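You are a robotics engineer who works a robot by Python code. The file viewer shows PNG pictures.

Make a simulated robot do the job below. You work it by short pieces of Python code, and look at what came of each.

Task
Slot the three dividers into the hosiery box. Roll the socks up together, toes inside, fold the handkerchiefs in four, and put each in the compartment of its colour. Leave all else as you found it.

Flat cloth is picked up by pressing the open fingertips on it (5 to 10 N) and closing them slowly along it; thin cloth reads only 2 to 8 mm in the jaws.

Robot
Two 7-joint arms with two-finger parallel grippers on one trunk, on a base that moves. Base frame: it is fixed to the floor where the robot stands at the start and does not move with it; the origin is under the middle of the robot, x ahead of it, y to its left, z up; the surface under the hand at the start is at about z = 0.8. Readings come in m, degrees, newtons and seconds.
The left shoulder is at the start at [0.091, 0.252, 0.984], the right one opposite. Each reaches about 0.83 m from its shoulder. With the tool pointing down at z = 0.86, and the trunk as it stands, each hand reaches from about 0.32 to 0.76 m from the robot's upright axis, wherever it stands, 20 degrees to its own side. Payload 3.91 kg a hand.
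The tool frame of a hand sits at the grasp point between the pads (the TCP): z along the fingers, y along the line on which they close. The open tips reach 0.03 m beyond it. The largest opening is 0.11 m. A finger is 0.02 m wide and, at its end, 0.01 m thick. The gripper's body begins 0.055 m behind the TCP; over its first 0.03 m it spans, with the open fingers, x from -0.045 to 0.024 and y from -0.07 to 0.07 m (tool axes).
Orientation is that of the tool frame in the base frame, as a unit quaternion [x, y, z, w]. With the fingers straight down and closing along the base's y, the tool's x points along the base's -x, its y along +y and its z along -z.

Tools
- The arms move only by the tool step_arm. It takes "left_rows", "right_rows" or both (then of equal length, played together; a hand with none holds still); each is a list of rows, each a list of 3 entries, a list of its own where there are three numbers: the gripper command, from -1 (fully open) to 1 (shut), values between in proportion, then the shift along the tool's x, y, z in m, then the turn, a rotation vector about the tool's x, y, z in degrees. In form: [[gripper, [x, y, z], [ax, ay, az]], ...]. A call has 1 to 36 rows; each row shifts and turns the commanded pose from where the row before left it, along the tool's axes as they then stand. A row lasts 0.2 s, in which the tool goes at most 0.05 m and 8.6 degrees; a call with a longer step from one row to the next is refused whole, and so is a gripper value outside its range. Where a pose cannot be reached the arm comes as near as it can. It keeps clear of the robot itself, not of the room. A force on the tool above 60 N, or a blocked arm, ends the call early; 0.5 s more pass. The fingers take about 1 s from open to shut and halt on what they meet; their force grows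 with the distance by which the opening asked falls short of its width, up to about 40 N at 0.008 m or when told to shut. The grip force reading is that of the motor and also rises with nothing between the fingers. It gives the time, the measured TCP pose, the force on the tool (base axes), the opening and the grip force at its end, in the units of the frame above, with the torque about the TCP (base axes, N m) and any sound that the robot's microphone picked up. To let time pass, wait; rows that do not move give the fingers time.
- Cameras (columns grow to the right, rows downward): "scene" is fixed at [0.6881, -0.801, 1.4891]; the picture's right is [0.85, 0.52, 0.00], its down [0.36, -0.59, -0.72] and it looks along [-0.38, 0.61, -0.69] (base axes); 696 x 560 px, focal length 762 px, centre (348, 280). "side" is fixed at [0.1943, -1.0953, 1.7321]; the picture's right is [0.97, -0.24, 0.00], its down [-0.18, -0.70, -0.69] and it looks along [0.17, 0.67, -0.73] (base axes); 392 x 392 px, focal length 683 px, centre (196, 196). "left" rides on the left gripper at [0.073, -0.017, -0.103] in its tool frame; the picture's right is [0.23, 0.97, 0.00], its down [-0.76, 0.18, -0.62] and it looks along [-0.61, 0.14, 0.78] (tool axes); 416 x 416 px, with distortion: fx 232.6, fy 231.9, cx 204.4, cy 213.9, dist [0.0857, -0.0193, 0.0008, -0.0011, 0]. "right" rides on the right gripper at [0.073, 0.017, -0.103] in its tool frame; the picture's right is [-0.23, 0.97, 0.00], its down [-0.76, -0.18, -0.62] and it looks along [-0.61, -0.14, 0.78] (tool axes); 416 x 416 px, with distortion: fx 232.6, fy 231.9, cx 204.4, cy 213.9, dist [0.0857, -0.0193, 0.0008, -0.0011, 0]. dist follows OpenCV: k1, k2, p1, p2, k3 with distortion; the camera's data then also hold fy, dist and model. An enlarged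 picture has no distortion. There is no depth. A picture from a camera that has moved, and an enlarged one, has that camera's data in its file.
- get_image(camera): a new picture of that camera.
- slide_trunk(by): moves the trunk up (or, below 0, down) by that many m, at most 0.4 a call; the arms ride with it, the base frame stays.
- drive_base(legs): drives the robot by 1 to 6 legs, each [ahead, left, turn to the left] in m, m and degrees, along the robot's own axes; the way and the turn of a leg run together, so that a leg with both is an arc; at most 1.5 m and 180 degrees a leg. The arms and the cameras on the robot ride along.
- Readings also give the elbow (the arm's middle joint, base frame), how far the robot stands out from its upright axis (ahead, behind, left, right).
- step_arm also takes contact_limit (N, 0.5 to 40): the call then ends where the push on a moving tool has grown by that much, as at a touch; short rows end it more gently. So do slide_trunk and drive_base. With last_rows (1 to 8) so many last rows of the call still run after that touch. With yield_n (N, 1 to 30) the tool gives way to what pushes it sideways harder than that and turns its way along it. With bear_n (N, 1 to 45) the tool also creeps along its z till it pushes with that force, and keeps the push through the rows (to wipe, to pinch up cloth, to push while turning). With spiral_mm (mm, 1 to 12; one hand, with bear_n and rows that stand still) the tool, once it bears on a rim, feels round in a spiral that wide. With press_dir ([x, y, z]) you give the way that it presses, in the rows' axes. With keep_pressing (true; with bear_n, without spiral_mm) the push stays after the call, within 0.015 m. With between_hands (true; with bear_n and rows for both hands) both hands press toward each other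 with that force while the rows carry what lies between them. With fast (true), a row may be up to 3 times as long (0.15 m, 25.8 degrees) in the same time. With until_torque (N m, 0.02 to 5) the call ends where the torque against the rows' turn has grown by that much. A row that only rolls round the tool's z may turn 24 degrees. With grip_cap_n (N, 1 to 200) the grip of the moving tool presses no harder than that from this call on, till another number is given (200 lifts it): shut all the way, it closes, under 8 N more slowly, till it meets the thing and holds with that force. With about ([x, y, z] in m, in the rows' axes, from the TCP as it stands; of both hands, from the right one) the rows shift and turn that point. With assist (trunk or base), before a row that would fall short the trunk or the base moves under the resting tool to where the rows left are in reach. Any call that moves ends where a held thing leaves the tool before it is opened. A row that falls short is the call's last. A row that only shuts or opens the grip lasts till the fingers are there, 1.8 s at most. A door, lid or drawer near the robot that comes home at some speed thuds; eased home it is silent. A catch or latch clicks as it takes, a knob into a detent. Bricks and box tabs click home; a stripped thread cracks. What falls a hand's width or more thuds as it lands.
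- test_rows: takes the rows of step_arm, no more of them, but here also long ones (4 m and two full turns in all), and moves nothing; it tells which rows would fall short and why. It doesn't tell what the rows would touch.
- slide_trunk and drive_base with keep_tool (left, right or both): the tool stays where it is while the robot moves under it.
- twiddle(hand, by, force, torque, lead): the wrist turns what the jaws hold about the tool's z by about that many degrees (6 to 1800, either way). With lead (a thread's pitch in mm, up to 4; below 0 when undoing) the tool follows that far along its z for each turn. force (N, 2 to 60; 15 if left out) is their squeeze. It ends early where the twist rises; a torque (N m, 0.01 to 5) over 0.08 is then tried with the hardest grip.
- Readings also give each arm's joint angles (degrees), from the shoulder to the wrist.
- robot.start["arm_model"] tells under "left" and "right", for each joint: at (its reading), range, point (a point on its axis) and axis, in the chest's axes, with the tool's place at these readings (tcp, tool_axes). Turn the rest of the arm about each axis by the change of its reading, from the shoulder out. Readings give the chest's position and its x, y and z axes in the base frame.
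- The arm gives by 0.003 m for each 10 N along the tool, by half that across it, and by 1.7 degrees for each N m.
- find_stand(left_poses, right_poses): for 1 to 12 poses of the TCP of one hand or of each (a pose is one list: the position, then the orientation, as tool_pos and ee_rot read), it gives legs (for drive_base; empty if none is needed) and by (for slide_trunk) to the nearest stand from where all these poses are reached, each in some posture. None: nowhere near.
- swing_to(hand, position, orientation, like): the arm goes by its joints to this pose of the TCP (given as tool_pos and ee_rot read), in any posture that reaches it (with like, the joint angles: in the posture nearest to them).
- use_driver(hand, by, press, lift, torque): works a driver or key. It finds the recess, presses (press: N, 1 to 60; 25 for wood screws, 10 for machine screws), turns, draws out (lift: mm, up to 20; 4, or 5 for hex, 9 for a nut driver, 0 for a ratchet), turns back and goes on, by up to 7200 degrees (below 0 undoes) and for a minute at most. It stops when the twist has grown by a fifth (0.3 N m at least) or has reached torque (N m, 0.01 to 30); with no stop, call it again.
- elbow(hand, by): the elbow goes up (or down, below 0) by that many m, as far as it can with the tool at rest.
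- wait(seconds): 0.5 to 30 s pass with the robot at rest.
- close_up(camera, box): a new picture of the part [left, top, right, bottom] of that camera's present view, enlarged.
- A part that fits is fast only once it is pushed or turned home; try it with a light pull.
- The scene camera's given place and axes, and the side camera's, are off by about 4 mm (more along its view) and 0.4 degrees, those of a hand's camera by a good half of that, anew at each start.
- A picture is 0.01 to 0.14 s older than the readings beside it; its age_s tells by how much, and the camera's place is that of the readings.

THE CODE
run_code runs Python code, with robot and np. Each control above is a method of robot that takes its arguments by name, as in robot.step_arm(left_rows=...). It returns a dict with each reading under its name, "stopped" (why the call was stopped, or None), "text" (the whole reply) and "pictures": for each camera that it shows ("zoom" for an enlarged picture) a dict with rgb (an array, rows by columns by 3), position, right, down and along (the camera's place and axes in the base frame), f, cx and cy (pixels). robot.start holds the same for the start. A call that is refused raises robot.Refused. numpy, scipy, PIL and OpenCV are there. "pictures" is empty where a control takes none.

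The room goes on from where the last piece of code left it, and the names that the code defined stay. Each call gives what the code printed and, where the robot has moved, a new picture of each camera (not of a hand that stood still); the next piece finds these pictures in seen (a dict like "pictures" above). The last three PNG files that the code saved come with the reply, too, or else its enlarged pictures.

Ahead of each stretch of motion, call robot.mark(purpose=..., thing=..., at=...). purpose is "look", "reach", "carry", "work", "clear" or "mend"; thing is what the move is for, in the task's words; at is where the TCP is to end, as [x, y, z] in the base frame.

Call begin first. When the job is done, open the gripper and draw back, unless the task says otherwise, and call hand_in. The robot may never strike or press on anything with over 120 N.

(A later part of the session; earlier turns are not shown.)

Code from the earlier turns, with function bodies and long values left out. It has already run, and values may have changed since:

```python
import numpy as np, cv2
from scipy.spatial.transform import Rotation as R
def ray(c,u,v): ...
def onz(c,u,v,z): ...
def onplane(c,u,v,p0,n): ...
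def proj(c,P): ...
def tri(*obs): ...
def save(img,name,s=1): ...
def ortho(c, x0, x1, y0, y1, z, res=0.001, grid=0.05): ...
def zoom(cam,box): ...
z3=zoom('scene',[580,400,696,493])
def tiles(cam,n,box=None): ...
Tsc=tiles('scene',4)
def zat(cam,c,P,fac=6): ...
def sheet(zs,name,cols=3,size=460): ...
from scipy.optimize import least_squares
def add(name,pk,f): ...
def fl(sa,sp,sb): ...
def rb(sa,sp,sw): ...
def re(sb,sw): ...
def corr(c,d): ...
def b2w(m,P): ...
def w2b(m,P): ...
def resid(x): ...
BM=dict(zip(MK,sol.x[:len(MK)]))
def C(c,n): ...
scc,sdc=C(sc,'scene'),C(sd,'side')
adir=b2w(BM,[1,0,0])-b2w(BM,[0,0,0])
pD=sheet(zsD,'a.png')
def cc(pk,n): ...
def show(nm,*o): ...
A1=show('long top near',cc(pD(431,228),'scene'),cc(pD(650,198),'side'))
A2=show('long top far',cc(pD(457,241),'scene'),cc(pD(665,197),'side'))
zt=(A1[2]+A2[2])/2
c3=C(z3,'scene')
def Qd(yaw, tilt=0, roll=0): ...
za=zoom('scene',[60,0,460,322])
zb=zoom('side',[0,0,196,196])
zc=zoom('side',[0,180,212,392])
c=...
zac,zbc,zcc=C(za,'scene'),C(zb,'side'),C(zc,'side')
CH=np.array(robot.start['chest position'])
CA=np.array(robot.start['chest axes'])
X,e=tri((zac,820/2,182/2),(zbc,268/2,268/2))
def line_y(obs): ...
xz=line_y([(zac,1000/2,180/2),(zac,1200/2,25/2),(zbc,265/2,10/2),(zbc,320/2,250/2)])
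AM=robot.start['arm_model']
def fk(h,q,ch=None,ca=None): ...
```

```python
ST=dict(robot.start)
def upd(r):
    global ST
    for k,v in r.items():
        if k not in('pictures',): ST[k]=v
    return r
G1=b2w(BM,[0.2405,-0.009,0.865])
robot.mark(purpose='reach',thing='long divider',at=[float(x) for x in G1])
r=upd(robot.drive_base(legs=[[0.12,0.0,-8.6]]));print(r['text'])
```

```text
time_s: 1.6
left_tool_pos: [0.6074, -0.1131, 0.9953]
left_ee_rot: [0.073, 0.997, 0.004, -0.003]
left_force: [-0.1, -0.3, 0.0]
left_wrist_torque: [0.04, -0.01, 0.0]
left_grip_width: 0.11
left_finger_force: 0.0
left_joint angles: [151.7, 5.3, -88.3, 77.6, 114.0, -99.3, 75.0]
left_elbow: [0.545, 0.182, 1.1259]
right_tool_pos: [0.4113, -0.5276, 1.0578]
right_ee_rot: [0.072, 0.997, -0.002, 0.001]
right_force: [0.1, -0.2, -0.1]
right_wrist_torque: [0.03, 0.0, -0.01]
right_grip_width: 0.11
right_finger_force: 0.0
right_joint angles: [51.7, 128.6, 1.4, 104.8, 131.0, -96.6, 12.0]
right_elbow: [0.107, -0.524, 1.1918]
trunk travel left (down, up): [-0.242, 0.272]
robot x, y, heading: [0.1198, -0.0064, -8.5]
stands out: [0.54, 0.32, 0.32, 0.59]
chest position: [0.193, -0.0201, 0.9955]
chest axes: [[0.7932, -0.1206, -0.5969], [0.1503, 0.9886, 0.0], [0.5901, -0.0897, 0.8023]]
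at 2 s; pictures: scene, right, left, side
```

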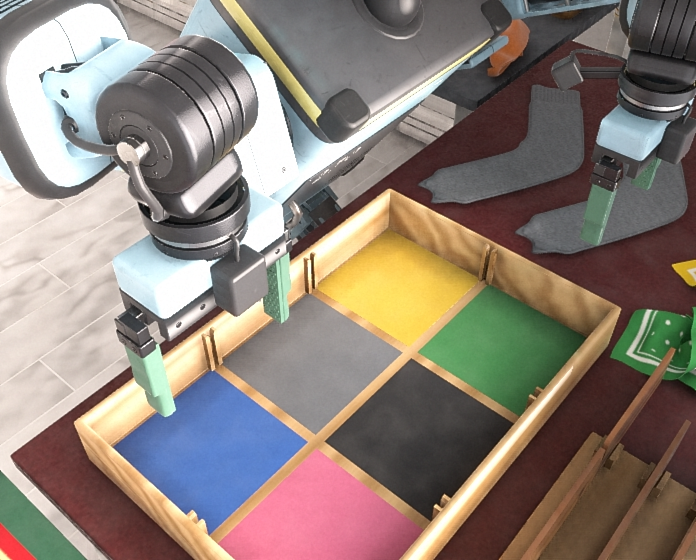

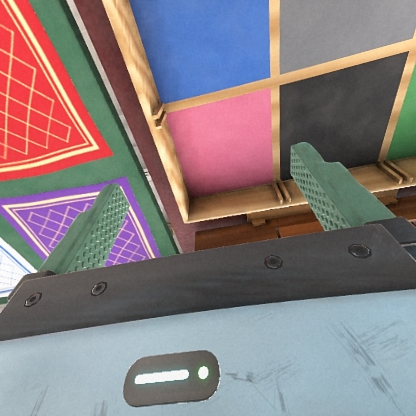

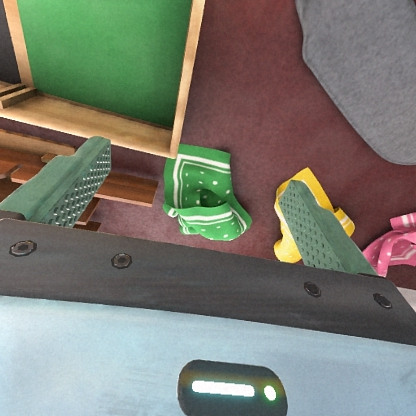

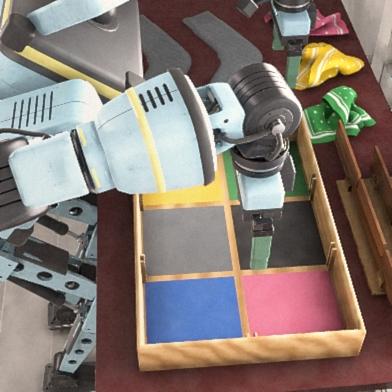

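```python
from scipy.spatial.transform import Slerp
from scipy.interpolate import PchipInterpolator
GRIP={'left':-1.0,'right':-1.0}
def gw(w): return float(np.clip(1-2*w/0.11,-1,1))
def pose(h): return np.array(ST[h+'_tool_pos'],float),R.from_quat(ST[h+'_ee_rot'])
CMD={h:pose(h) for h in ('left','right')}
def dense(h,wps,start=None,smooth=True):
    """wps: list of (pos, rot or None, grip or None). returns function s->(p,R,g), knots"""
    p0,r0=start if start is not None else CMD[h]
    P=[np.array(p0)];Rs=[r0];G=[GRIP[h]]
    for w in wps:
        w=list(w)+[None]*(3-len(w))
        P.append(P[-1] if w[0] is None else np.array(w[0],float));Rs.append(Rs[-1] if w[1] is None else w[1]);G.append(G[-1] if w[2] is None else w[2])
    return np.array(P),Rs,np.array(G)
def plan(paths,v=0.2,w=38,n=None,ease=True,smooth=True,start=None):
    """paths: {hand: [wps]} same number of waypoints per hand are synchronised; returns {hand: list of (p,R,g)}"""
    D={h:dense(h,wp,None if start is None else start.get(h)) for h,wp in paths.items()}
    def segT(P,Rs): return np.array([max(np.linalg.norm(P[i+1]-P[i])/v,np.degrees((Rs[i].inv()*Rs[i+1]).magnitude())/w,0.02) for i in range(len(P)-1)])
    Ts={h:segT(d[0],d[1]) for h,d in D.items()}
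    if len(set(len(t) for t in Ts.values()))==1:
        T=np.max(list(Ts.values()),0);Ts={h:T for h in Ts}
    tot=max(t.sum() for t in Ts.values())
    N=n or max(1,int(np.ceil(tot/0.2))+(2 if ease and tot>0.3 else 0))
    while True:
        wts=np.ones(N)
        if ease and N>=4: wts[0]=wts[-1]=0.35; wts[1]=wts[-2]=0.75
        s=np.cumsum(wts)/wts.sum()
        out={};ok=True
        for h,(P,Rs,G) in D.items():
            k=np.r_[0,np.cumsum(Ts[h])]/Ts[h].sum();k[-1]=1;s_=np.clip(s,0,1)
            Ps=PchipInterpolator(k,P)(s_) if smooth and len(P)>2 else np.stack([np.interp(s_,k,P[:,i]) for i in range(3)],1)
            Rr=Slerp(k,R.concatenate(Rs))(s_)
            out[h]=[(Ps[i],Rr[i],float(np.interp(s_[i],k,G))) for i in range(N)]
            pp,rr=P[0],Rs[0]
            for p,r,g in out[h]:
                if np.linalg.norm(p-pp)>0.0495 or np.degrees((rr.inv()*r).magnitude())>8.5: ok=False
                pp,rr=p,r
        if ok: return out
        N+=1
def torows(seq,start):
    pp,rr=start;rows=[]
    for p,r,g in seq:
        rows.append([float(np.clip(g,-1,1)),[float(x) for x in rr.inv().apply(p-pp)],[float(x) for x in np.degrees((rr.inv()*r).as_rotvec())]]);pp,rr=p,r
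    return rows
def brief(r,hs):
    s='t=%.1f stopped=%s'%(r['time_s'],r['stopped'])
    for h in hs: s+='\n  %s pos %s F %s T %s w %.4f gf %.1f q %s'%(h,np.array(r[h+'_tool_pos']),np.array(r[h+'_force']),np.array(r[h+'_wrist_torque']),r[h+'_grip_width'],r[h+'_finger_force'],np.round(r[h+'_joint angles']).astype(int))
    known=('time_s','left_','right_','trunk travel','robot x','stands out','chest ')
    ex=[l for l in r['text'].split('\n') if l.strip() and not l.startswith(known)]
    if ex: s+='\n  '+' | '.join(ex)
    print(s)
LAST={}
def run(seqs,quiet=False,**kw):
    N=len(next(iter(seqs.values())));r=None
    for i in range(0,N,36):
        args={h+'_rows':torows(sq[i:i+36],CMD[h]) for h,sq in seqs.items()}
        r=upd(robot.step_arm(**args,**kw));LAST.update(r.get('pictures',{}))
        for h,sq in seqs.items():
            p,ro,g=sq[i:i+36][-1];GRIP[h]=g
            mp,mr=pose(h)
            if r['stopped'] or 'bear_n' in kw or 'yield_n' in kw or np.linalg.norm(mp-p)>0.006: 
                if np.linalg.norm(mp-p)>0.006 and not r['stopped'] and 'bear_n' not in kw: print('!!',h,'off target by',mp-p)
                CMD[h]=(mp,mr)
            else: CMD[h]=(p,ro)
        if r['stopped']: break
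    if not quiet: brief(r,list(seqs))
    return r
def test(paths,**kw):
    args={}
    for h,wps in paths.items():
        P,Rs,G=dense(h,wps); args[h+'_rows']=torows(list(zip(P[1:],Rs[1:],G[1:])),CMD[h])
    r=robot.test_rows(**args);return r['text']
def go(paths,v=0.2,w=38,n=None,ease=True,smooth=True,hold=0,**kw):
    sq=plan(paths,v,w,n,ease,smooth)
    for h in sq: sq[h]+= [sq[h][-1]]*hold
    return run(sq,**kw)
def mark(p,t,at): robot.mark(purpose=p,thing=t,at=[float(x) for x in at])
Z=np.array([0,0,1.0])
for yaw in (81.5,-98.5):
    G3=b2w(BM,[0.34,-0.008+0.025,0.865])
    print(yaw,test({'right':[(G1+0.08*Z,Qd(yaw)),(G1,),(G1+0.08*Z,),(b2w(BM,[0,0,0.945]),),(b2w(BM,[0,0,0.865]),),(b2w(BM,[0,0,0.945]),),(G3+0.06*Z,),(G3,),(G3+0.07*Z,),(b2w(BM,[0,0.08,0.945]),Qd(-9))]}))
```

```text
81.5 right hand would fall short: row 7, 8, 9, 10 (row 7: joint 2 at its end (1 is at the shoulder); short by 0.059 m and 0.0 degrees; another posture of the arm reaches the last pose; with assist the robot looks for a place from which the rows are in reach)
-98.5 right hand would fall short: row 7, 8, 9, 10 (row 7: joint 2 at its end (1 is at the shoulder); short by 0.059 m and 0.0 degrees; another posture of the arm reaches the last pose; with assist the robot looks for a place from which the rows are in reach)
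at 2 s; pictures: scene, side
```

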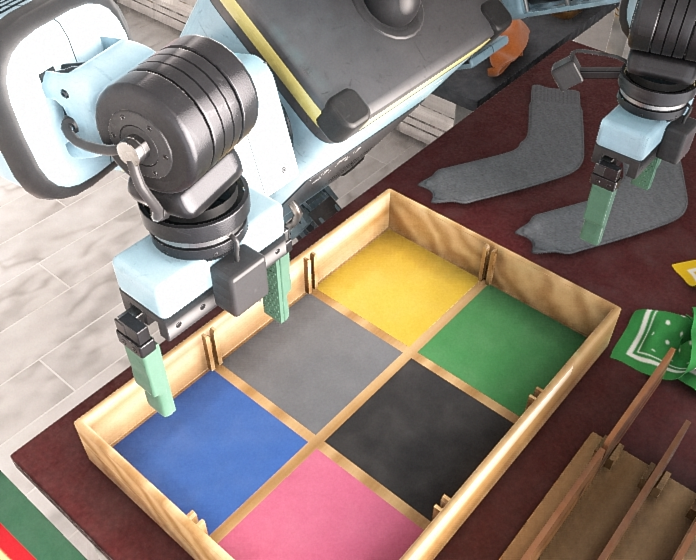

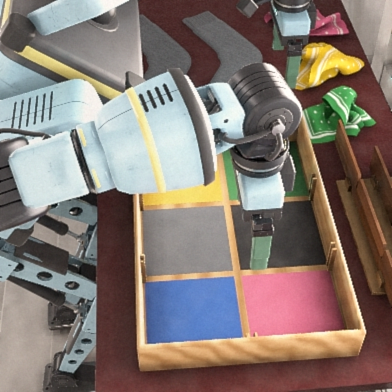

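```python
def chest(): return np.array(ST['chest position']),np.array(ST['chest axes'])
_AX={h:np.array([np.array(a)/np.linalg.norm(a) for a in AM[h]['axis']]) for h in AM};_PT={h:np.array(AM[h]['point']) for h in AM}
def rod(a,t):
    K=np.array([[0,-a[2],a[1]],[a[2],0,-a[0]],[-a[1],a[0],0]]);return np.eye(3)+np.sin(t)*K+(1-np.cos(t))*K@K
def fkj(h,q,chs=None):
    ch,ca=chs or chest();m=AM[h];Rm=ca.T.copy();t=ch.copy();ax=[];pt=[]
    for i in range(7):
        a=_AX[h][i];p=_PT[h][i];ax.append(Rm@a);pt.append(Rm@p+t)
        Ri=rod(a,np.radians(q[i]-m['at'][i]));t=Rm@(p-Ri@p)+t;Rm=Rm@Ri
    P=Rm@np.array(m['tcp'])+t;Ro=Rm@np.array(m['tool_axes']).T
    ax=np.array(ax);pt=np.array(pt)
    return P,Ro,np.vstack([np.cross(ax,P-pt).T,ax.T]),pt
RNG=np.array(AM['left']['range'])
def ik(h,p,r,q0,chs=None,it=60,elz=None):
    q=np.array(q0,float);Rt=r.as_matrix()
    for _ in range(it):
        P,Ro,J,pt=fkj(h,q,chs);e=np.r_[p-P,0.3*R.from_matrix(Rt@Ro.T).as_rotvec()];J=J.copy();J[3:]*=0.3
        if np.linalg.norm(e)<2e-4: break
        act=np.ones(7)
        for _2 in range(2):
            Ja=J*act;dq=np.degrees(Ja.T@np.linalg.solve(Ja@Ja.T+1e-4*np.eye(6),e))
            bad=((q<=RNG[:,0]+2)&(dq<0))|((q>=RNG[:,1]-2)&(dq>0))
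            if not bad.any(): break
            act[bad]=0
        dq*=min(1,15/np.abs(dq).max());q=np.clip(q+dq,RNG[:,0]+2,RNG[:,1]-2)
    return q,np.linalg.norm(e),pt[3]
rng=np.random.default_rng(0)
def iks(h,p,r,n=30,chs=None):
    out=[]
    for _ in range(n):
        q,e,el=ik(h,p,r,rng.uniform(RNG[:,0],RNG[:,1]),chs)
        if e<1e-3: out.append((q,el))
    return sorted(out,key=lambda o:-o[1][2])
for yaw in (81.5,-98.5):
    print(yaw)
    for q,el in iks('right',G1+0.10*Z,Qd(yaw),40): print(np.round(q),el)
```

```text
81.5
[168. -21. 133.  73.  46.  82.  56.] [ 0.4356 -0.2122  1.1787]
[168. -21. 133.  73.  46.  82.  56.] [ 0.4357 -0.2122  1.1786]
[ 168.  -21.  133.   73. -134.  -82. -124.] [ 0.4357 -0.2121  1.1785]
[ 168.  -21.  133.   73. -134.  -82. -124.] [ 0.4358 -0.212   1.1785]
[-15. 145.  52.  73. -57.  88. 117.] [ 0.3772 -0.4763  1.1485]
[-15. 145.  53.  73. 123. -88. -63.] [ 0.3772 -0.4763  1.1485]
[-15. 145.  53.  73. 123. -88. -63.] [ 0.3773 -0.4763  1.1484]
[-15. 145.  53.  73. -57.  88. 117.] [ 0.3773 -0.4763  1.1484]
[-16. 144.  56.  73. 121. -90. -62.] [ 0.3787 -0.481   1.1405]
[-17. 143.  58.  73. -61.  91. 118.] [ 0.3795 -0.4831  1.1366]
[-24. 141.  70.  73. -68.  96. 121.] [ 0.3856 -0.4942  1.1102]
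[ 153.   40. -103.   73.  108.  -99.  -58.] [ 0.3891 -0.498   1.0968]
[-31. 140.  83.  73. -76. 102. 123.] [ 0.393  -0.5006  1.0833]
[ -39.  140.   98.   73.   96. -109.  -56.] [ 0.403  -0.5019  1.0529]
[ 136.   40.  -74.   73.   91. -113.  -56.] [ 0.4094 -0.4999  1.0354]
[136.  40. -74.  73. -90. 113. 124.] [ 0.4097 -0.4997  1.0347]
[136.  40. -74.  73. -90. 113. 124.] [ 0.4097 -0.4998  1.0347]
-98.5
[ 168.  -21.  133.   73.   46.   82. -124.] [ 0.4356 -0.2122  1.1787]
[ 168.  -21.  133.   73. -134.  -82.   56.] [ 0.4357 -0.212   1.1785]
[ 168.   33. -132.   73.  -53.   86.  -65.] [ 0.3755 -0.4694  1.1588]
[ 167.   34. -131.   73.  -54.   86.  -64.] [ 0.3759 -0.4711  1.1563]
[-15. 145.  52.  73. -57.  88. -63.] [ 0.3771 -0.4763  1.1486]
[-15. 145.  52.  73. 123. -88. 117.] [ 0.3772 -0.4763  1.1486]
[-15. 145.  52.  73. 123. -88. 117.] [ 0.3772 -0.4763  1.1486]
[-15. 145.  52.  73. -57.  88. -63.] [ 0.3772 -0.4763  1.1486]
[-15. 145.  52.  73. 123. -88. 117.] [ 0.3772 -0.4763  1.1485]
[-15. 145.  52.  73. 123. -88. 117.] [ 0.3772 -0.4763  1.1485]
[-15. 145.  52.  73. 123. -88. 117.] [ 0.3772 -0.4763  1.1485]
[-15. 145.  52.  73. 123. -88. 117.] [ 0.3772 -0.4763  1.1485]
[-15. 145.  52.  73. -57.  88. -63.] [ 0.3772 -0.4763  1.1485]
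[-15. 145.  53.  73. -57.  88. -63.] [ 0.3773 -0.4766  1.1481]
[-15. 145.  53.  73. -57.  88. -63.] [ 0.3774 -0.477   1.1474]
[ 164.   36. -126.   73.  -58.   89.  -63.] [ 0.378  -0.4788  1.1445]
[ 164.   36. -125.   73.  -59.   89.  -62.] [ 0.3782 -0.4797  1.1429]
[ 153.   40. -105.   73.  109.  -98.  122.] [ 0.3882 -0.4972  1.1001]
[-28. 140.  77.  73. 108. -99. 122.] [ 0.3891 -0.4981  1.0966]
[ 146.   41.  -91.   73.  101. -105.  124.] [ 0.3966 -0.5018  1.0717]
[145.  41. -90.  73. -80. 106. -56.] [ 0.3979 -0.5019  1.0679]
[141.  40. -83.  73. -84. 109. -56.] [ 0.4029 -0.5019  1.0531]
[ 139.   40.  -79.   73.   94. -110.  124.] [ 0.4055 -0.5013  1.0458]
[ 136.   40.  -74.   73.   91. -113.  124.] [ 0.4093 -0.4999  1.0356]
[136.  40. -74.  73. -90. 113. -56.] [ 0.4097 -0.4998  1.0347]
[ 136.   40.  -74.   73.   90. -113.  124.] [ 0.4097 -0.4998  1.0347]
[ 136.   40.  -74.   73.   90. -113.  124.] [ 0.4096 -0.4998  1.0347]
at 2 s; pictures: none, as the robot has not moved
```

```python
q0=np.array(ST['right_joint angles'])
for yaw,j7 in ((81.5,-62),(-98.5,118)):
  for seed in ([163,37,-123,73,120,-90,j7],[155,40,-108,73,110,-98,j7]):
    q1,e,el=ik('right',G1+0.11*Z,Qd(yaw),seed);print(yaw,np.round(q1),e)
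    for s in np.linspace(0,1,7):
        P,Ro,J,pt=fkj('right',q0+s*(q1-q0));print('   ',P,Ro[:,2],pt[3])
for yaw,j7 in ((81.5,-62),(-98.5,118)):
    q=[163,37,-123,73,120,-90,j7]
    for p,y in [(G1,yaw),(b2w(BM,[0,0,0.945]),yaw),(b2w(BM,[0,0,0.865]),yaw),(G3+0.06*Z,yaw),(G3,yaw),(b2w(BM,[0.025,0.08,0.945]),-9),(b2w(BM,[-0.025,-0.08,0.865]),-9)]:
        q,e,el=ik('right',p,Qd(y),q);print(yaw,p,np.round(q),round(e,4),el)
```

```text
81.5 [ 164.   36. -123.   72.  120.  -91.  -62.] 1.4619867884925938e-06
    [ 0.4109 -0.5274  1.0573] [ 0.     -0.0025 -1.    ] [ 0.1072 -0.5245  1.1924]
    [ 0.3997 -0.5846  0.9971] [ 0.1437  0.2777 -0.9498] [ 0.0809 -0.5714  1.1005]
    [ 0.4403 -0.5843  0.925 ] [ 0.185   0.5012 -0.8453] [ 0.115  -0.5993  1.0172]
    [ 0.514  -0.5357  0.8809] [ 0.1103  0.6163 -0.7797] [ 0.193  -0.6049  0.9744]
    [ 0.587  -0.4671  0.8764] [-0.0097  0.5775 -0.8163] [ 0.2836 -0.5862  0.9873]
    [ 0.6417 -0.4148  0.906 ] [-0.0672  0.3635 -0.9291] [ 0.3533 -0.5435  1.0505]
    [ 0.677  -0.4031  0.975 ] [ 0.0001 -0.     -1.    ] [ 0.3789 -0.4796  1.1421]
81.5 [ 156.   39. -108.   72.  111.  -98.  -59.] 6.77172780852563e-07
    [ 0.4109 -0.5274  1.0573] [ 0.     -0.0025 -1.    ] [ 0.1072 -0.5245  1.1924]
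    [ 0.3986 -0.5867  1.0045] [ 0.1338  0.236  -0.9625] [ 0.0822 -0.57    1.1049]
    [ 0.4327 -0.5955  0.9371] [ 0.1787  0.4334 -0.8833] [ 0.1118 -0.598   1.0238]
    [ 0.5015 -0.5588  0.8919] [ 0.1236  0.5432 -0.8304] [ 0.1835 -0.6054  0.9766]
    [ 0.5764 -0.4969  0.8846] [ 0.0201  0.5184 -0.8549] [ 0.2716 -0.5902  0.9788]
    [ 0.6367 -0.4375  0.9126] [-0.0423  0.3319 -0.9424] [ 0.347  -0.552   1.0288]
    [ 0.677  -0.4031  0.975 ] [ 0.0001 -0.     -1.    ] [ 0.3868 -0.4929  1.1104]
-98.5 [ 164.   36. -123.   72.  120.  -91.  118.] 1.4529327912066952e-06
    [ 0.4109 -0.5274  1.0573] [ 0.     -0.0025 -1.    ] [ 0.1072 -0.5245  1.1924]
    [ 0.3997 -0.5846  0.9971] [ 0.1437  0.2777 -0.9498] [ 0.0809 -0.5714  1.1005]
    [ 0.4403 -0.5843  0.925 ] [ 0.1849  0.5011 -0.8454] [ 0.115  -0.5993  1.0173]
    [ 0.514  -0.5357  0.8809] [ 0.1103  0.6162 -0.7798] [ 0.193  -0.6049  0.9744]
    [ 0.587  -0.4671  0.8764] [-0.0097  0.5774 -0.8163] [ 0.2835 -0.5862  0.9873]
    [ 0.6417 -0.4148  0.906 ] [-0.0672  0.3635 -0.9291] [ 0.3533 -0.5435  1.0505]
    [ 0.677  -0.4031  0.975 ] [-0.  0. -1.] [ 0.3788 -0.4797  1.1421]
-98.5 [ 156.   39. -108.   72.  111.  -98.  121.] 6.687079120084763e-07
    [ 0.4109 -0.5274  1.0573] [ 0.     -0.0025 -1.    ] [ 0.1072 -0.5245  1.1924]
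    [ 0.3986 -0.5867  1.0045] [ 0.1337  0.2359 -0.9625] [ 0.0822 -0.57    1.1049]
    [ 0.4327 -0.5955  0.9371] [ 0.1787  0.4334 -0.8833] [ 0.1118 -0.598   1.0238]
    [ 0.5015 -0.5588  0.8919] [ 0.1235  0.5432 -0.8304] [ 0.1835 -0.6054  0.9767]
    [ 0.5764 -0.4969  0.8846] [ 0.0201  0.5184 -0.8549] [ 0.2716 -0.5902  0.9788]
    [ 0.6367 -0.4375  0.9126] [-0.0424  0.3319 -0.9424] [ 0.3469 -0.552   1.0288]
    [ 0.677  -0.4031  0.975 ] [-0.  0. -1.] [ 0.3868 -0.493   1.1104]
81.5 [ 0.677  -0.4031  0.865 ] [ 156.   39. -126.   80.  115.  -79.  -58.] 0.0 [ 0.3869 -0.4972  1.1025]
81.5 [ 0.4411 -0.3556  0.945 ] [ 168.   68. -105.  131.  117.  -98.  -27.] 0.0001 [ 0.2424 -0.5844  1.0768]
81.5 [ 0.4411 -0.3556  0.865 ] [ 160.   71. -111.  137.  105.  -90.  -26.] 0.0 [ 0.2424 -0.5916  1.0481]
81.5 [ 0.7794 -0.3934  0.925 ] [ 143.   16. -108.   29.  110.  -97.  -78.] 0.0 [ 0.4746 -0.3833  1.0669]
81.5 [ 0.7794 -0.3934  0.865 ] [ 139.   20. -109.   38.  109.  -90.  -74.] 0.0 [ 0.4712 -0.4055  1.0435]
81.5 [ 0.4786 -0.2806  0.945 ] [ 168.   52. -107.  126.  119.  -89.   71.] 0.0 [ 0.31   -0.5391  1.1277]
81.5 [ 0.4035 -0.4305  0.865 ] [ 168.   89. -116.  137.  102. -100.   50.] 0.0 [ 0.1558 -0.6051  0.9969]
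-98.5 [ 0.677  -0.4031  0.865 ] [ 156.   39. -126.   80.  115.  -79.  122.] 0.0 [ 0.3869 -0.4972  1.1025]
-98.5 [ 0.4411 -0.3556  0.945 ] [ 168.   68. -105.  131.  117.  -98.  153.] 0.0001 [ 0.2424 -0.5845  1.0767]
-98.5 [ 0.4411 -0.3556  0.865 ] [ 160.   71. -111.  137.  105.  -90.  154.] 0.0 [ 0.2423 -0.5916  1.048 ]
-98.5 [ 0.7794 -0.3934  0.925 ] [ 143.   16. -108.   30.  110.  -97.  102.] 0.0 [ 0.4746 -0.3835  1.067 ]
-98.5 [ 0.7794 -0.3934  0.865 ] [ 139.   20. -109.   38.  109.  -90.  106.] 0.0 [ 0.4711 -0.4056  1.0435]
-98.5 [ 0.4786 -0.2806  0.945 ] [159.  53. -97. 126. 117. -94.  74.] 0.0 [ 0.323 -0.545  1.101]
-98.5 [ 0.4035 -0.4305  0.865 ] [ 155.   89. -103.  137.  102. -100.   50.] 0.0 [ 0.1562 -0.6052  0.9952]
at 2 s; pictures: none, as the robot has not moved
```

```python
tgt=G1+0.155*Z
q1,e,el=ik('right',tgt,Qd(81.5),[160,38,-112,73,115,-98,-60]);print(q1,e)
mark('reach','long divider',G1)
try:
    r=upd(robot.swing_to(hand='right',position=[float(x) for x in tgt],orientation=[float(x) for x in Qd(81.5).as_quat()],like=[float(x) for x in q1]));brief(r,['right','left']);CMD['right']=pose('right');print(r['chest position'])
except robot.Refused as ex: print(ex)
```

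```text
[ 161.2802   35.2953 -111.4748   65.9474  115.4624 -101.1175  -62.3043] 2.0544252211833038e-05
t=6.5 stopped=None
  right pos [ 0.6772 -0.4035  1.0199] F [0.4 0.3 0.1] T [-0.04  0.04  0.  ] w 0.1100 gf 0.0 q [ 158   36 -106   66  112 -104  -62]
  left pos [ 0.6072 -0.1133  0.9954] F [-0.1 -0.1  0. ] T [ 0.01 -0.01  0.  ] w 0.1100 gf 0.0 q [152   5 -88  78 114 -99  75]
[0.1929, -0.0201, 0.9955]
at 7 s; pictures: scene, right, side
```

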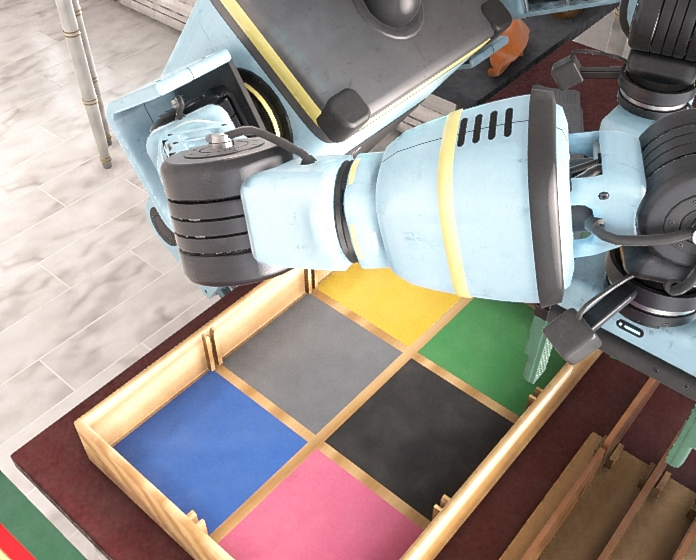

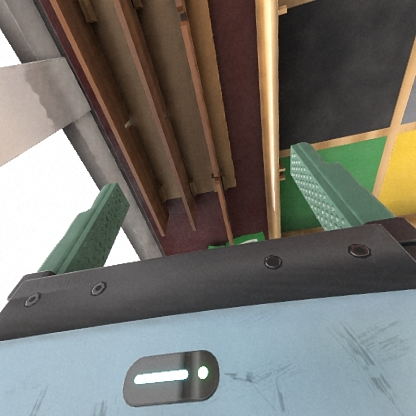

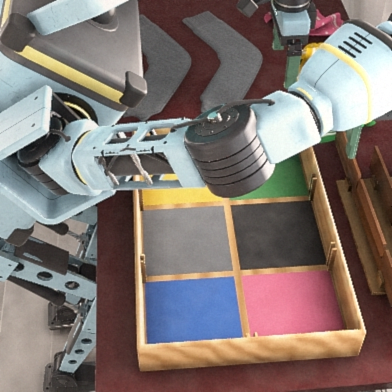

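```python
def draw(c,segs,s=2,col=(0,255,0)):
    im=cv2.resize(np.ascontiguousarray(c['rgb']),None,fx=s,fy=s,interpolation=cv2.INTER_CUBIC)
    for sg in segs:
        A,B=np.array(sg[0]),np.array(sg[1]);pts=A+np.linspace(0,1,30)[:,None]*(B-A)
        ok=((pts-c['position'])@c['along'])>0.02
        uv=(proj(c,pts[ok])+0.5)*s-0.5
        if len(uv)>1 and np.abs(uv).max()<1e5: cv2.polylines(im,[np.round(uv*16).astype(np.int32)],False,sg[2] if len(sg)>2 else col,1,cv2.LINE_AA,4)
    return im
def plate(cen,yaw,L,top,hh=0.055,th=0.005):
    d=np.array([-np.sin(np.radians(yaw)),np.cos(np.radians(yaw)),0]);n=np.array([d[1],-d[0],0]);c=np.array([cen[0],cen[1],top]);sg=[]
    for s in (-1,1):
        sg.append((c+s*n*th/2-d*L/2,c+s*n*th/2+d*L/2))
        sg.append((c+s*d*L/2-n*th/2,c+s*d*L/2+n*th/2))
        for t in (-1,1): sg.append((c+s*d*L/2+t*n*th/2,c+s*d*L/2+t*n*th/2-hh*Z))
    return sg
def boxsegs(m):
    sg=[];g=m['g'];p=m['p'];zf=m['zf']
    for s in (-1,1):
        sg.append((b2w(m,[s*g,-0.24,zf]),b2w(m,[s*g,0.24,zf])))
        for t in (-1,1): sg.append((b2w(m,[-0.16,t*p+s*g,zf]),b2w(m,[0.16,t*p+s*g,zf])))
    return [(a,b,(0,255,255)) for a,b in sg]
SG=plate(G1,-8.5,0.477,0.862)+plate(b2w(BM,[0.2903,-0.008,0]),-8.5,0.317,0.862)+plate(b2w(BM,[0.3403,-0.007,0]),-8.5,0.317,0.862)+boxsegs(BM)
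R1=seen['right']
za=zoom('right',[90,0,330,240]);zb=zoom('right',[170,160,270,260]);zc=zoom('right',[120,0,220,100]);zd=zoom('right',[340,80,416,156])
save(np.vstack([np.hstack([draw(za,SG),draw(zb,SG)]),np.hstack([draw(zc,SG),draw(zd,SG)])]),'a.png')
```

```text
at 7 s; pictures: a.png
```

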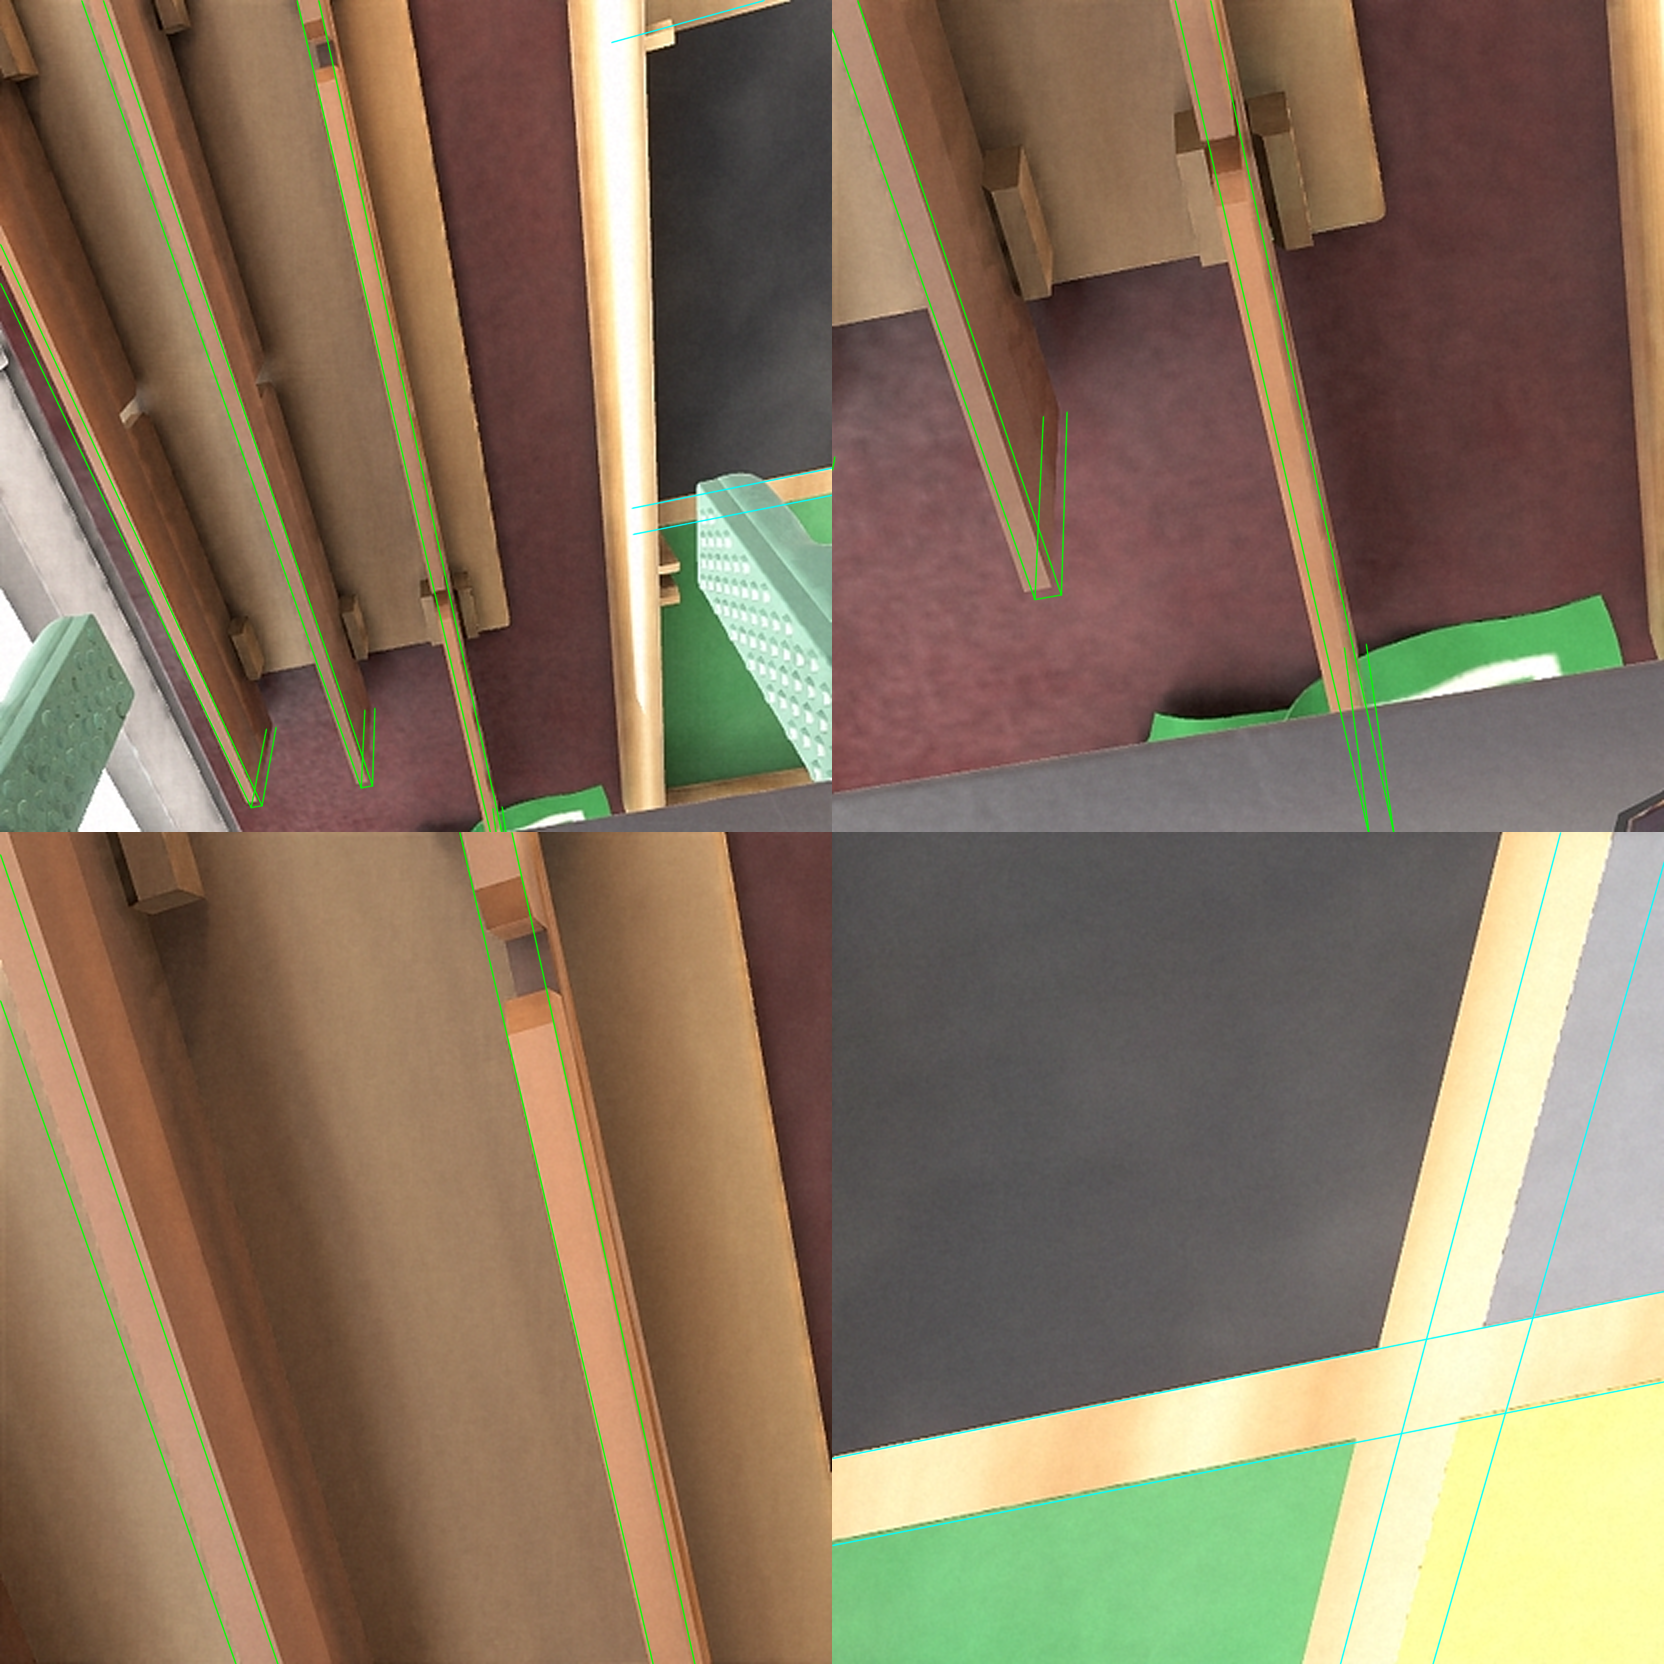

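```python
G1=b2w(BM,[0.2407,-0.009,0.863])
mark('reach','long divider',G1)
go({'right':[(G1+0.06*Z,Qd(81.5),gw(0.034)),(G1,None,gw(0.030))]},v=0.16)
r=run({'right':[(G1,Qd(81.5),1.0)]*2})
```

```text
t=8.3 stopped=None
  right pos [ 0.6772 -0.4026  0.8629] F [0.2 0.1 0.1] T [-0.01  0.03  0.  ] w 0.0318 gf 0.0 q [ 145   43 -108   81  104  -87  -55]
  right joints allow a turn about the tool's z of: [230.0, -110.0]
t=9.2 stopped=None
  right pos [ 0.6773 -0.4027  0.8626] F [-0.2  0.  -0.1] T [ 0.01 -0.03 -0.01] w 0.0043 gf 40.2 q [ 145   43 -108   81  104  -87  -55]
  right joints allow a turn about the tool's z of: [230.0, -110.0]
at 9 s; pictures: scene, right, side
```

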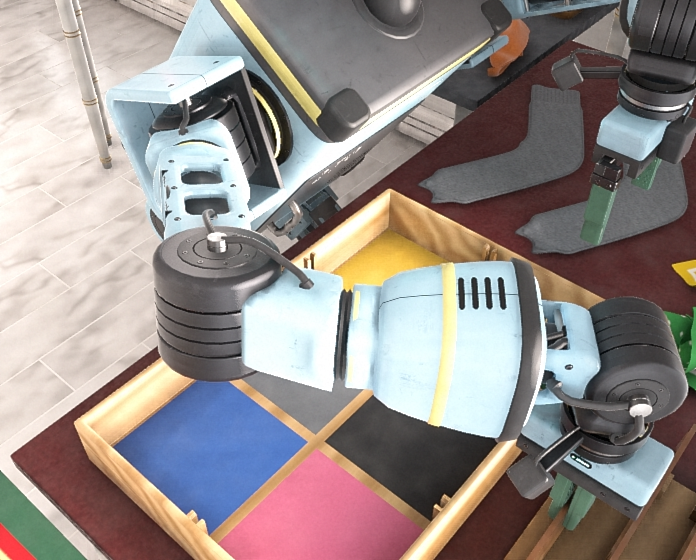

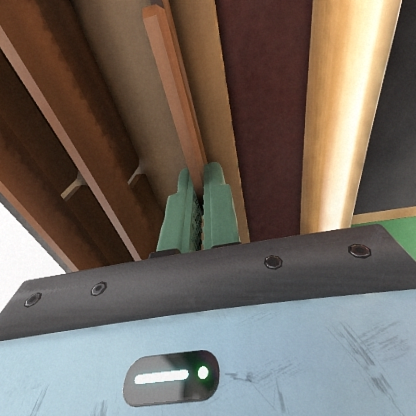

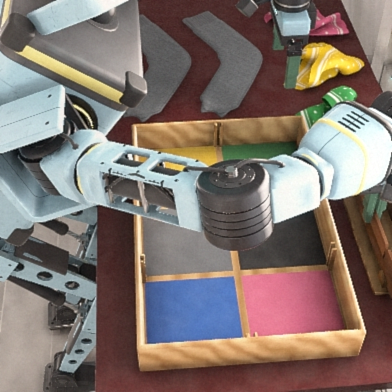

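```python
T1=b2w(BM,[0,0,0.932])
mark('carry','long divider',b2w(BM,[0,0,0.861]))
YL=90+BM['yaw']
wps=[(G1+0.03*Z,Qd(81.5)),(G1+0.078*Z-0.012*adir,),(b2w(BM,[0.06,0,0.943]),Qd(YL)),(T1,)]
print(test({'right':wps}))
r=go({'right':wps},v=0.15)
```

```text
every row is in reach
t=13.0 stopped=None
  right pos [ 0.4407 -0.3553  0.9308] F [ 0.2  0.  -0.7] T [0.01 0.03 0.  ] w 0.0043 gf 40.1 q [ 154   70  -91  132  114 -101  -24]
  right joints allow a turn about the tool's z of: [200.0, -150.0]
at 13 s; pictures: scene, right, side
```

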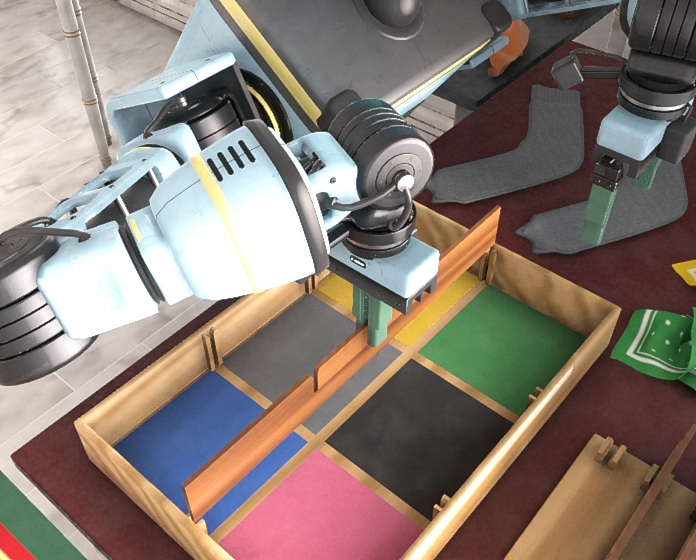

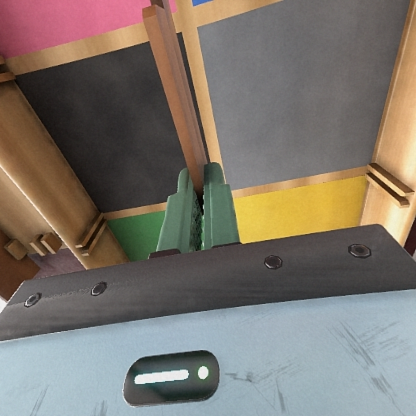

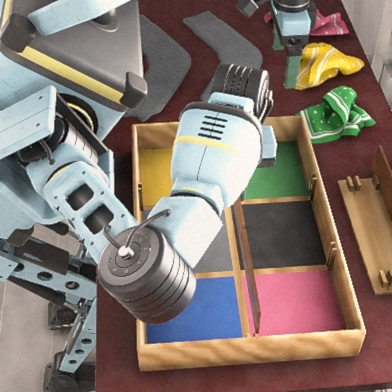

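```python
def CS(z): return C(z,'scene')
def CD(z): return C(z,'side')
SG=plate(T1,BM['yaw'],0.477,0.930)
zs=[CS(zat('scene',scc,b2w(BM,[0,-0.238,0.895]))),CD(zat('side',sdc,b2w(BM,[0,-0.238,0.895]))),CS(zat('scene',scc,b2w(BM,[0,0.238,0.895]))),CS(zat('scene',scc,b2w(BM,[0,-0.081,0.915]))),CD(zat('side',sdc,b2w(BM,[0,-0.081,0.915])))]
pE=sheet(zs,'a.png')
zs2=[dict(z,rgb=draw(z,SG+boxsegs(BM),1)) for z in zs];sheet(zs2,'b.png')
```

```text
at 13 s; pictures: a.png, b.png
```

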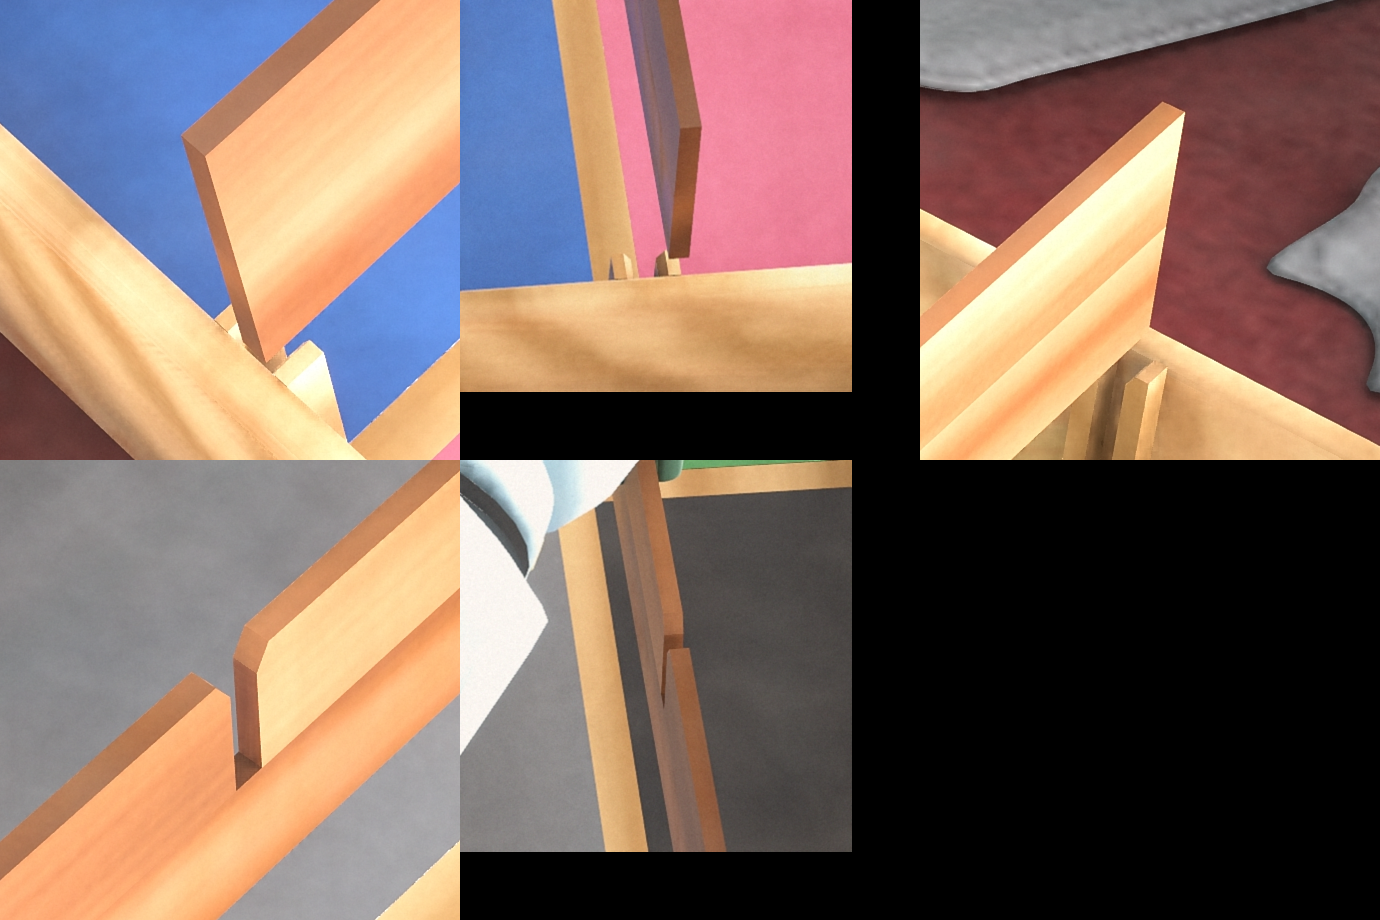

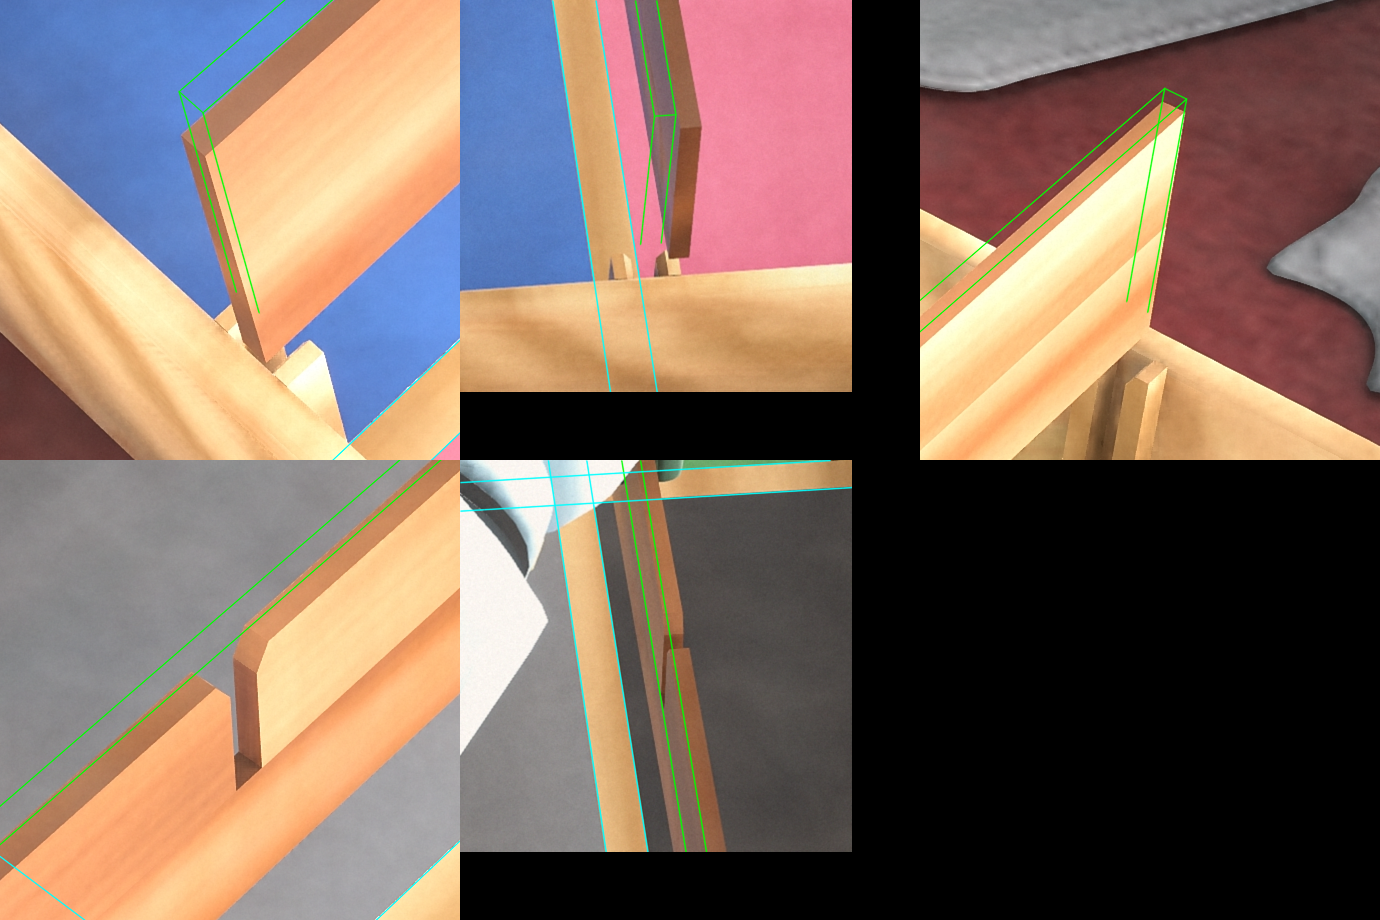

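```python
def fitplate(obs,L,free=('L',),wn=0.0065,axis='b',c0=(0,0,0.93)):
    # obs: (pick, s_thick, along(frac of L/2 or ('n',centre,sign)), bottom)
    def pts(x):
        Rm=R.from_rotvec(np.radians(x[3:6]));out=[]
        for pk,sa,sb,bt in obs:
            l=sb*x[6]/2 if not isinstance(sb,tuple) else sb[0]+sb[1]*x[8]
            v=[sa*0.0025,l,-bt*x[7]] if axis=='b' else [l,sa*0.0025,-bt*x[7]]
            out.append(b2w(BM,x[:3]+Rm.apply(v)))
        return out
    def res(x):
        r=[]
        for (pk,*_),P in zip(obs,pts(x)): r+=list((proj(pk[0],P)[0]-[pk[1],pk[2]])/1.5)
        return np.r_[r,(x[6]-L)/0.001,(x[7]-0.055)/0.002,(x[8]-wn)/0.002,x[3:6]/2]
    s=least_squares(res,np.r_[c0,0,0,0,L,0.055,wn],x_scale='jac')
    sd_=np.sqrt(np.diag(np.linalg.inv(s.jac.T@s.jac)))
    print('centre',s.x[:3],'rot',s.x[3:6],'L,h,wn',s.x[6:],'\n sd',sd_,'\n res',np.round(s.fun[:2*len(obs)]*1.5,1));return s.x
obs=[(pE(182,135),-1,-1,0),(pE(206,155),1,-1,0),(pE(266,363),1,-1,1),(pE(680,128),-1,-1,0),(pE(701,127),1,-1,0),(pE(669,259),-1,-1,1),(pE(690,257),1,-1,1),
(pE(1163,101),-1,1,0),(pE(1185,112),1,1,0),(pE(1150,326),1,1,1),(pE(192,672),-1,(-0.081,-1),0),(pE(216,689),1,(-0.081,-1),0),(pE(245,624),-1,(-0.081,1),0),(pE(269,640),1,(-0.081,1),0),(pE(669,650),-1,(-0.081,-1),0),(pE(689,648),1,(-0.081,-1),0)]
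xf=fitplate(obs,0.477)
print(pose('right')[0],pose('right')[1].as_quat(),np.degrees((pose('right')[1]*Qd(YL).inv()).as_rotvec()))
# wall inner faces
print('wall E2',w2b(BM,onz(*pE(1166,368),BM['zr'])),w2b(BM,onz(*pE(1146,383),BM['zr'])))
```

```text
centre [ 0.0037 -0.0037  0.93  ] rot [-0.0129 -1.0104  0.4405] L,h,wn [0.4779 0.0555 0.0062] 
 sd [0.0002 0.0002 0.0003 0.054  0.2005 0.0341 0.0004 0.0003 0.0001] 
 res [-0.5  0.1 -0.3  1.   0.9 -2.1  0.2  1.3  0.7  0.5  0.1 -0.6 -0.2 -0.4 -0.1 -0.5  0.  -1.2 -0.2  2.2 -0.2 -0.2 -0.3 -1.   0.4  0.4  0.3  0.3  0.5  0.1 -0.1
  0.6]
[ 0.4407 -0.3553  0.9308] [-0.6489  0.7609 -0.002   0.    ] [-0.1746 -0.1484  0.1667]
wall E2 [0.0083 0.2397 0.8625] [0.0077 0.2332 0.8625]
at 13 s; pictures: none, as the robot has not moved
```

```python
def bvec(v): return b2w(BM,v)-b2w(BM,[0,0,0])
p,r_=CMD['right']
mp,mr=pose('right')
rot=R.from_rotvec(np.radians(bvec([0,0.9,-0.44])))
go({'right':[(p+bvec([-0.0037,0.0037,-0.004]),rot*r_)]},n=2,hold=1)
print(np.degrees((pose('right')[1]*mr.inv()).as_rotvec()),pose('right')[0]-mp)
zs=[CS(zat('scene',scc,b2w(BM,[0,-0.238,0.895]))),CD(zat('side',sdc,b2w(BM,[0,-0.238,0.895]))),CS(zat('scene',scc,b2w(BM,[0,0.238,0.895])))]
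pE=sheet(zs,'a.png')
SG=plate(T1,BM['yaw'],0.478,0.926,0.0555)
zs2=[dict(z,rgb=draw(z,SG+boxsegs(BM),1)) for z in zs];sheet(zs2,'b.png')
```

```text
t=13.8 stopped=None
  right pos [ 0.4387 -0.3506  0.9275] F [ 0.1  0.  -0.8] T [0.   0.01 0.  ] w 0.0043 gf 39.8 q [ 154   69  -92  133  114 -101  -23]
  right joints allow a turn about the tool's z of: [190.0, -150.0]
[ 0.0649  0.8069 -0.5731] [-0.002   0.0047 -0.0033]
at 14 s; pictures: scene, right, side, a.png, b.png
```

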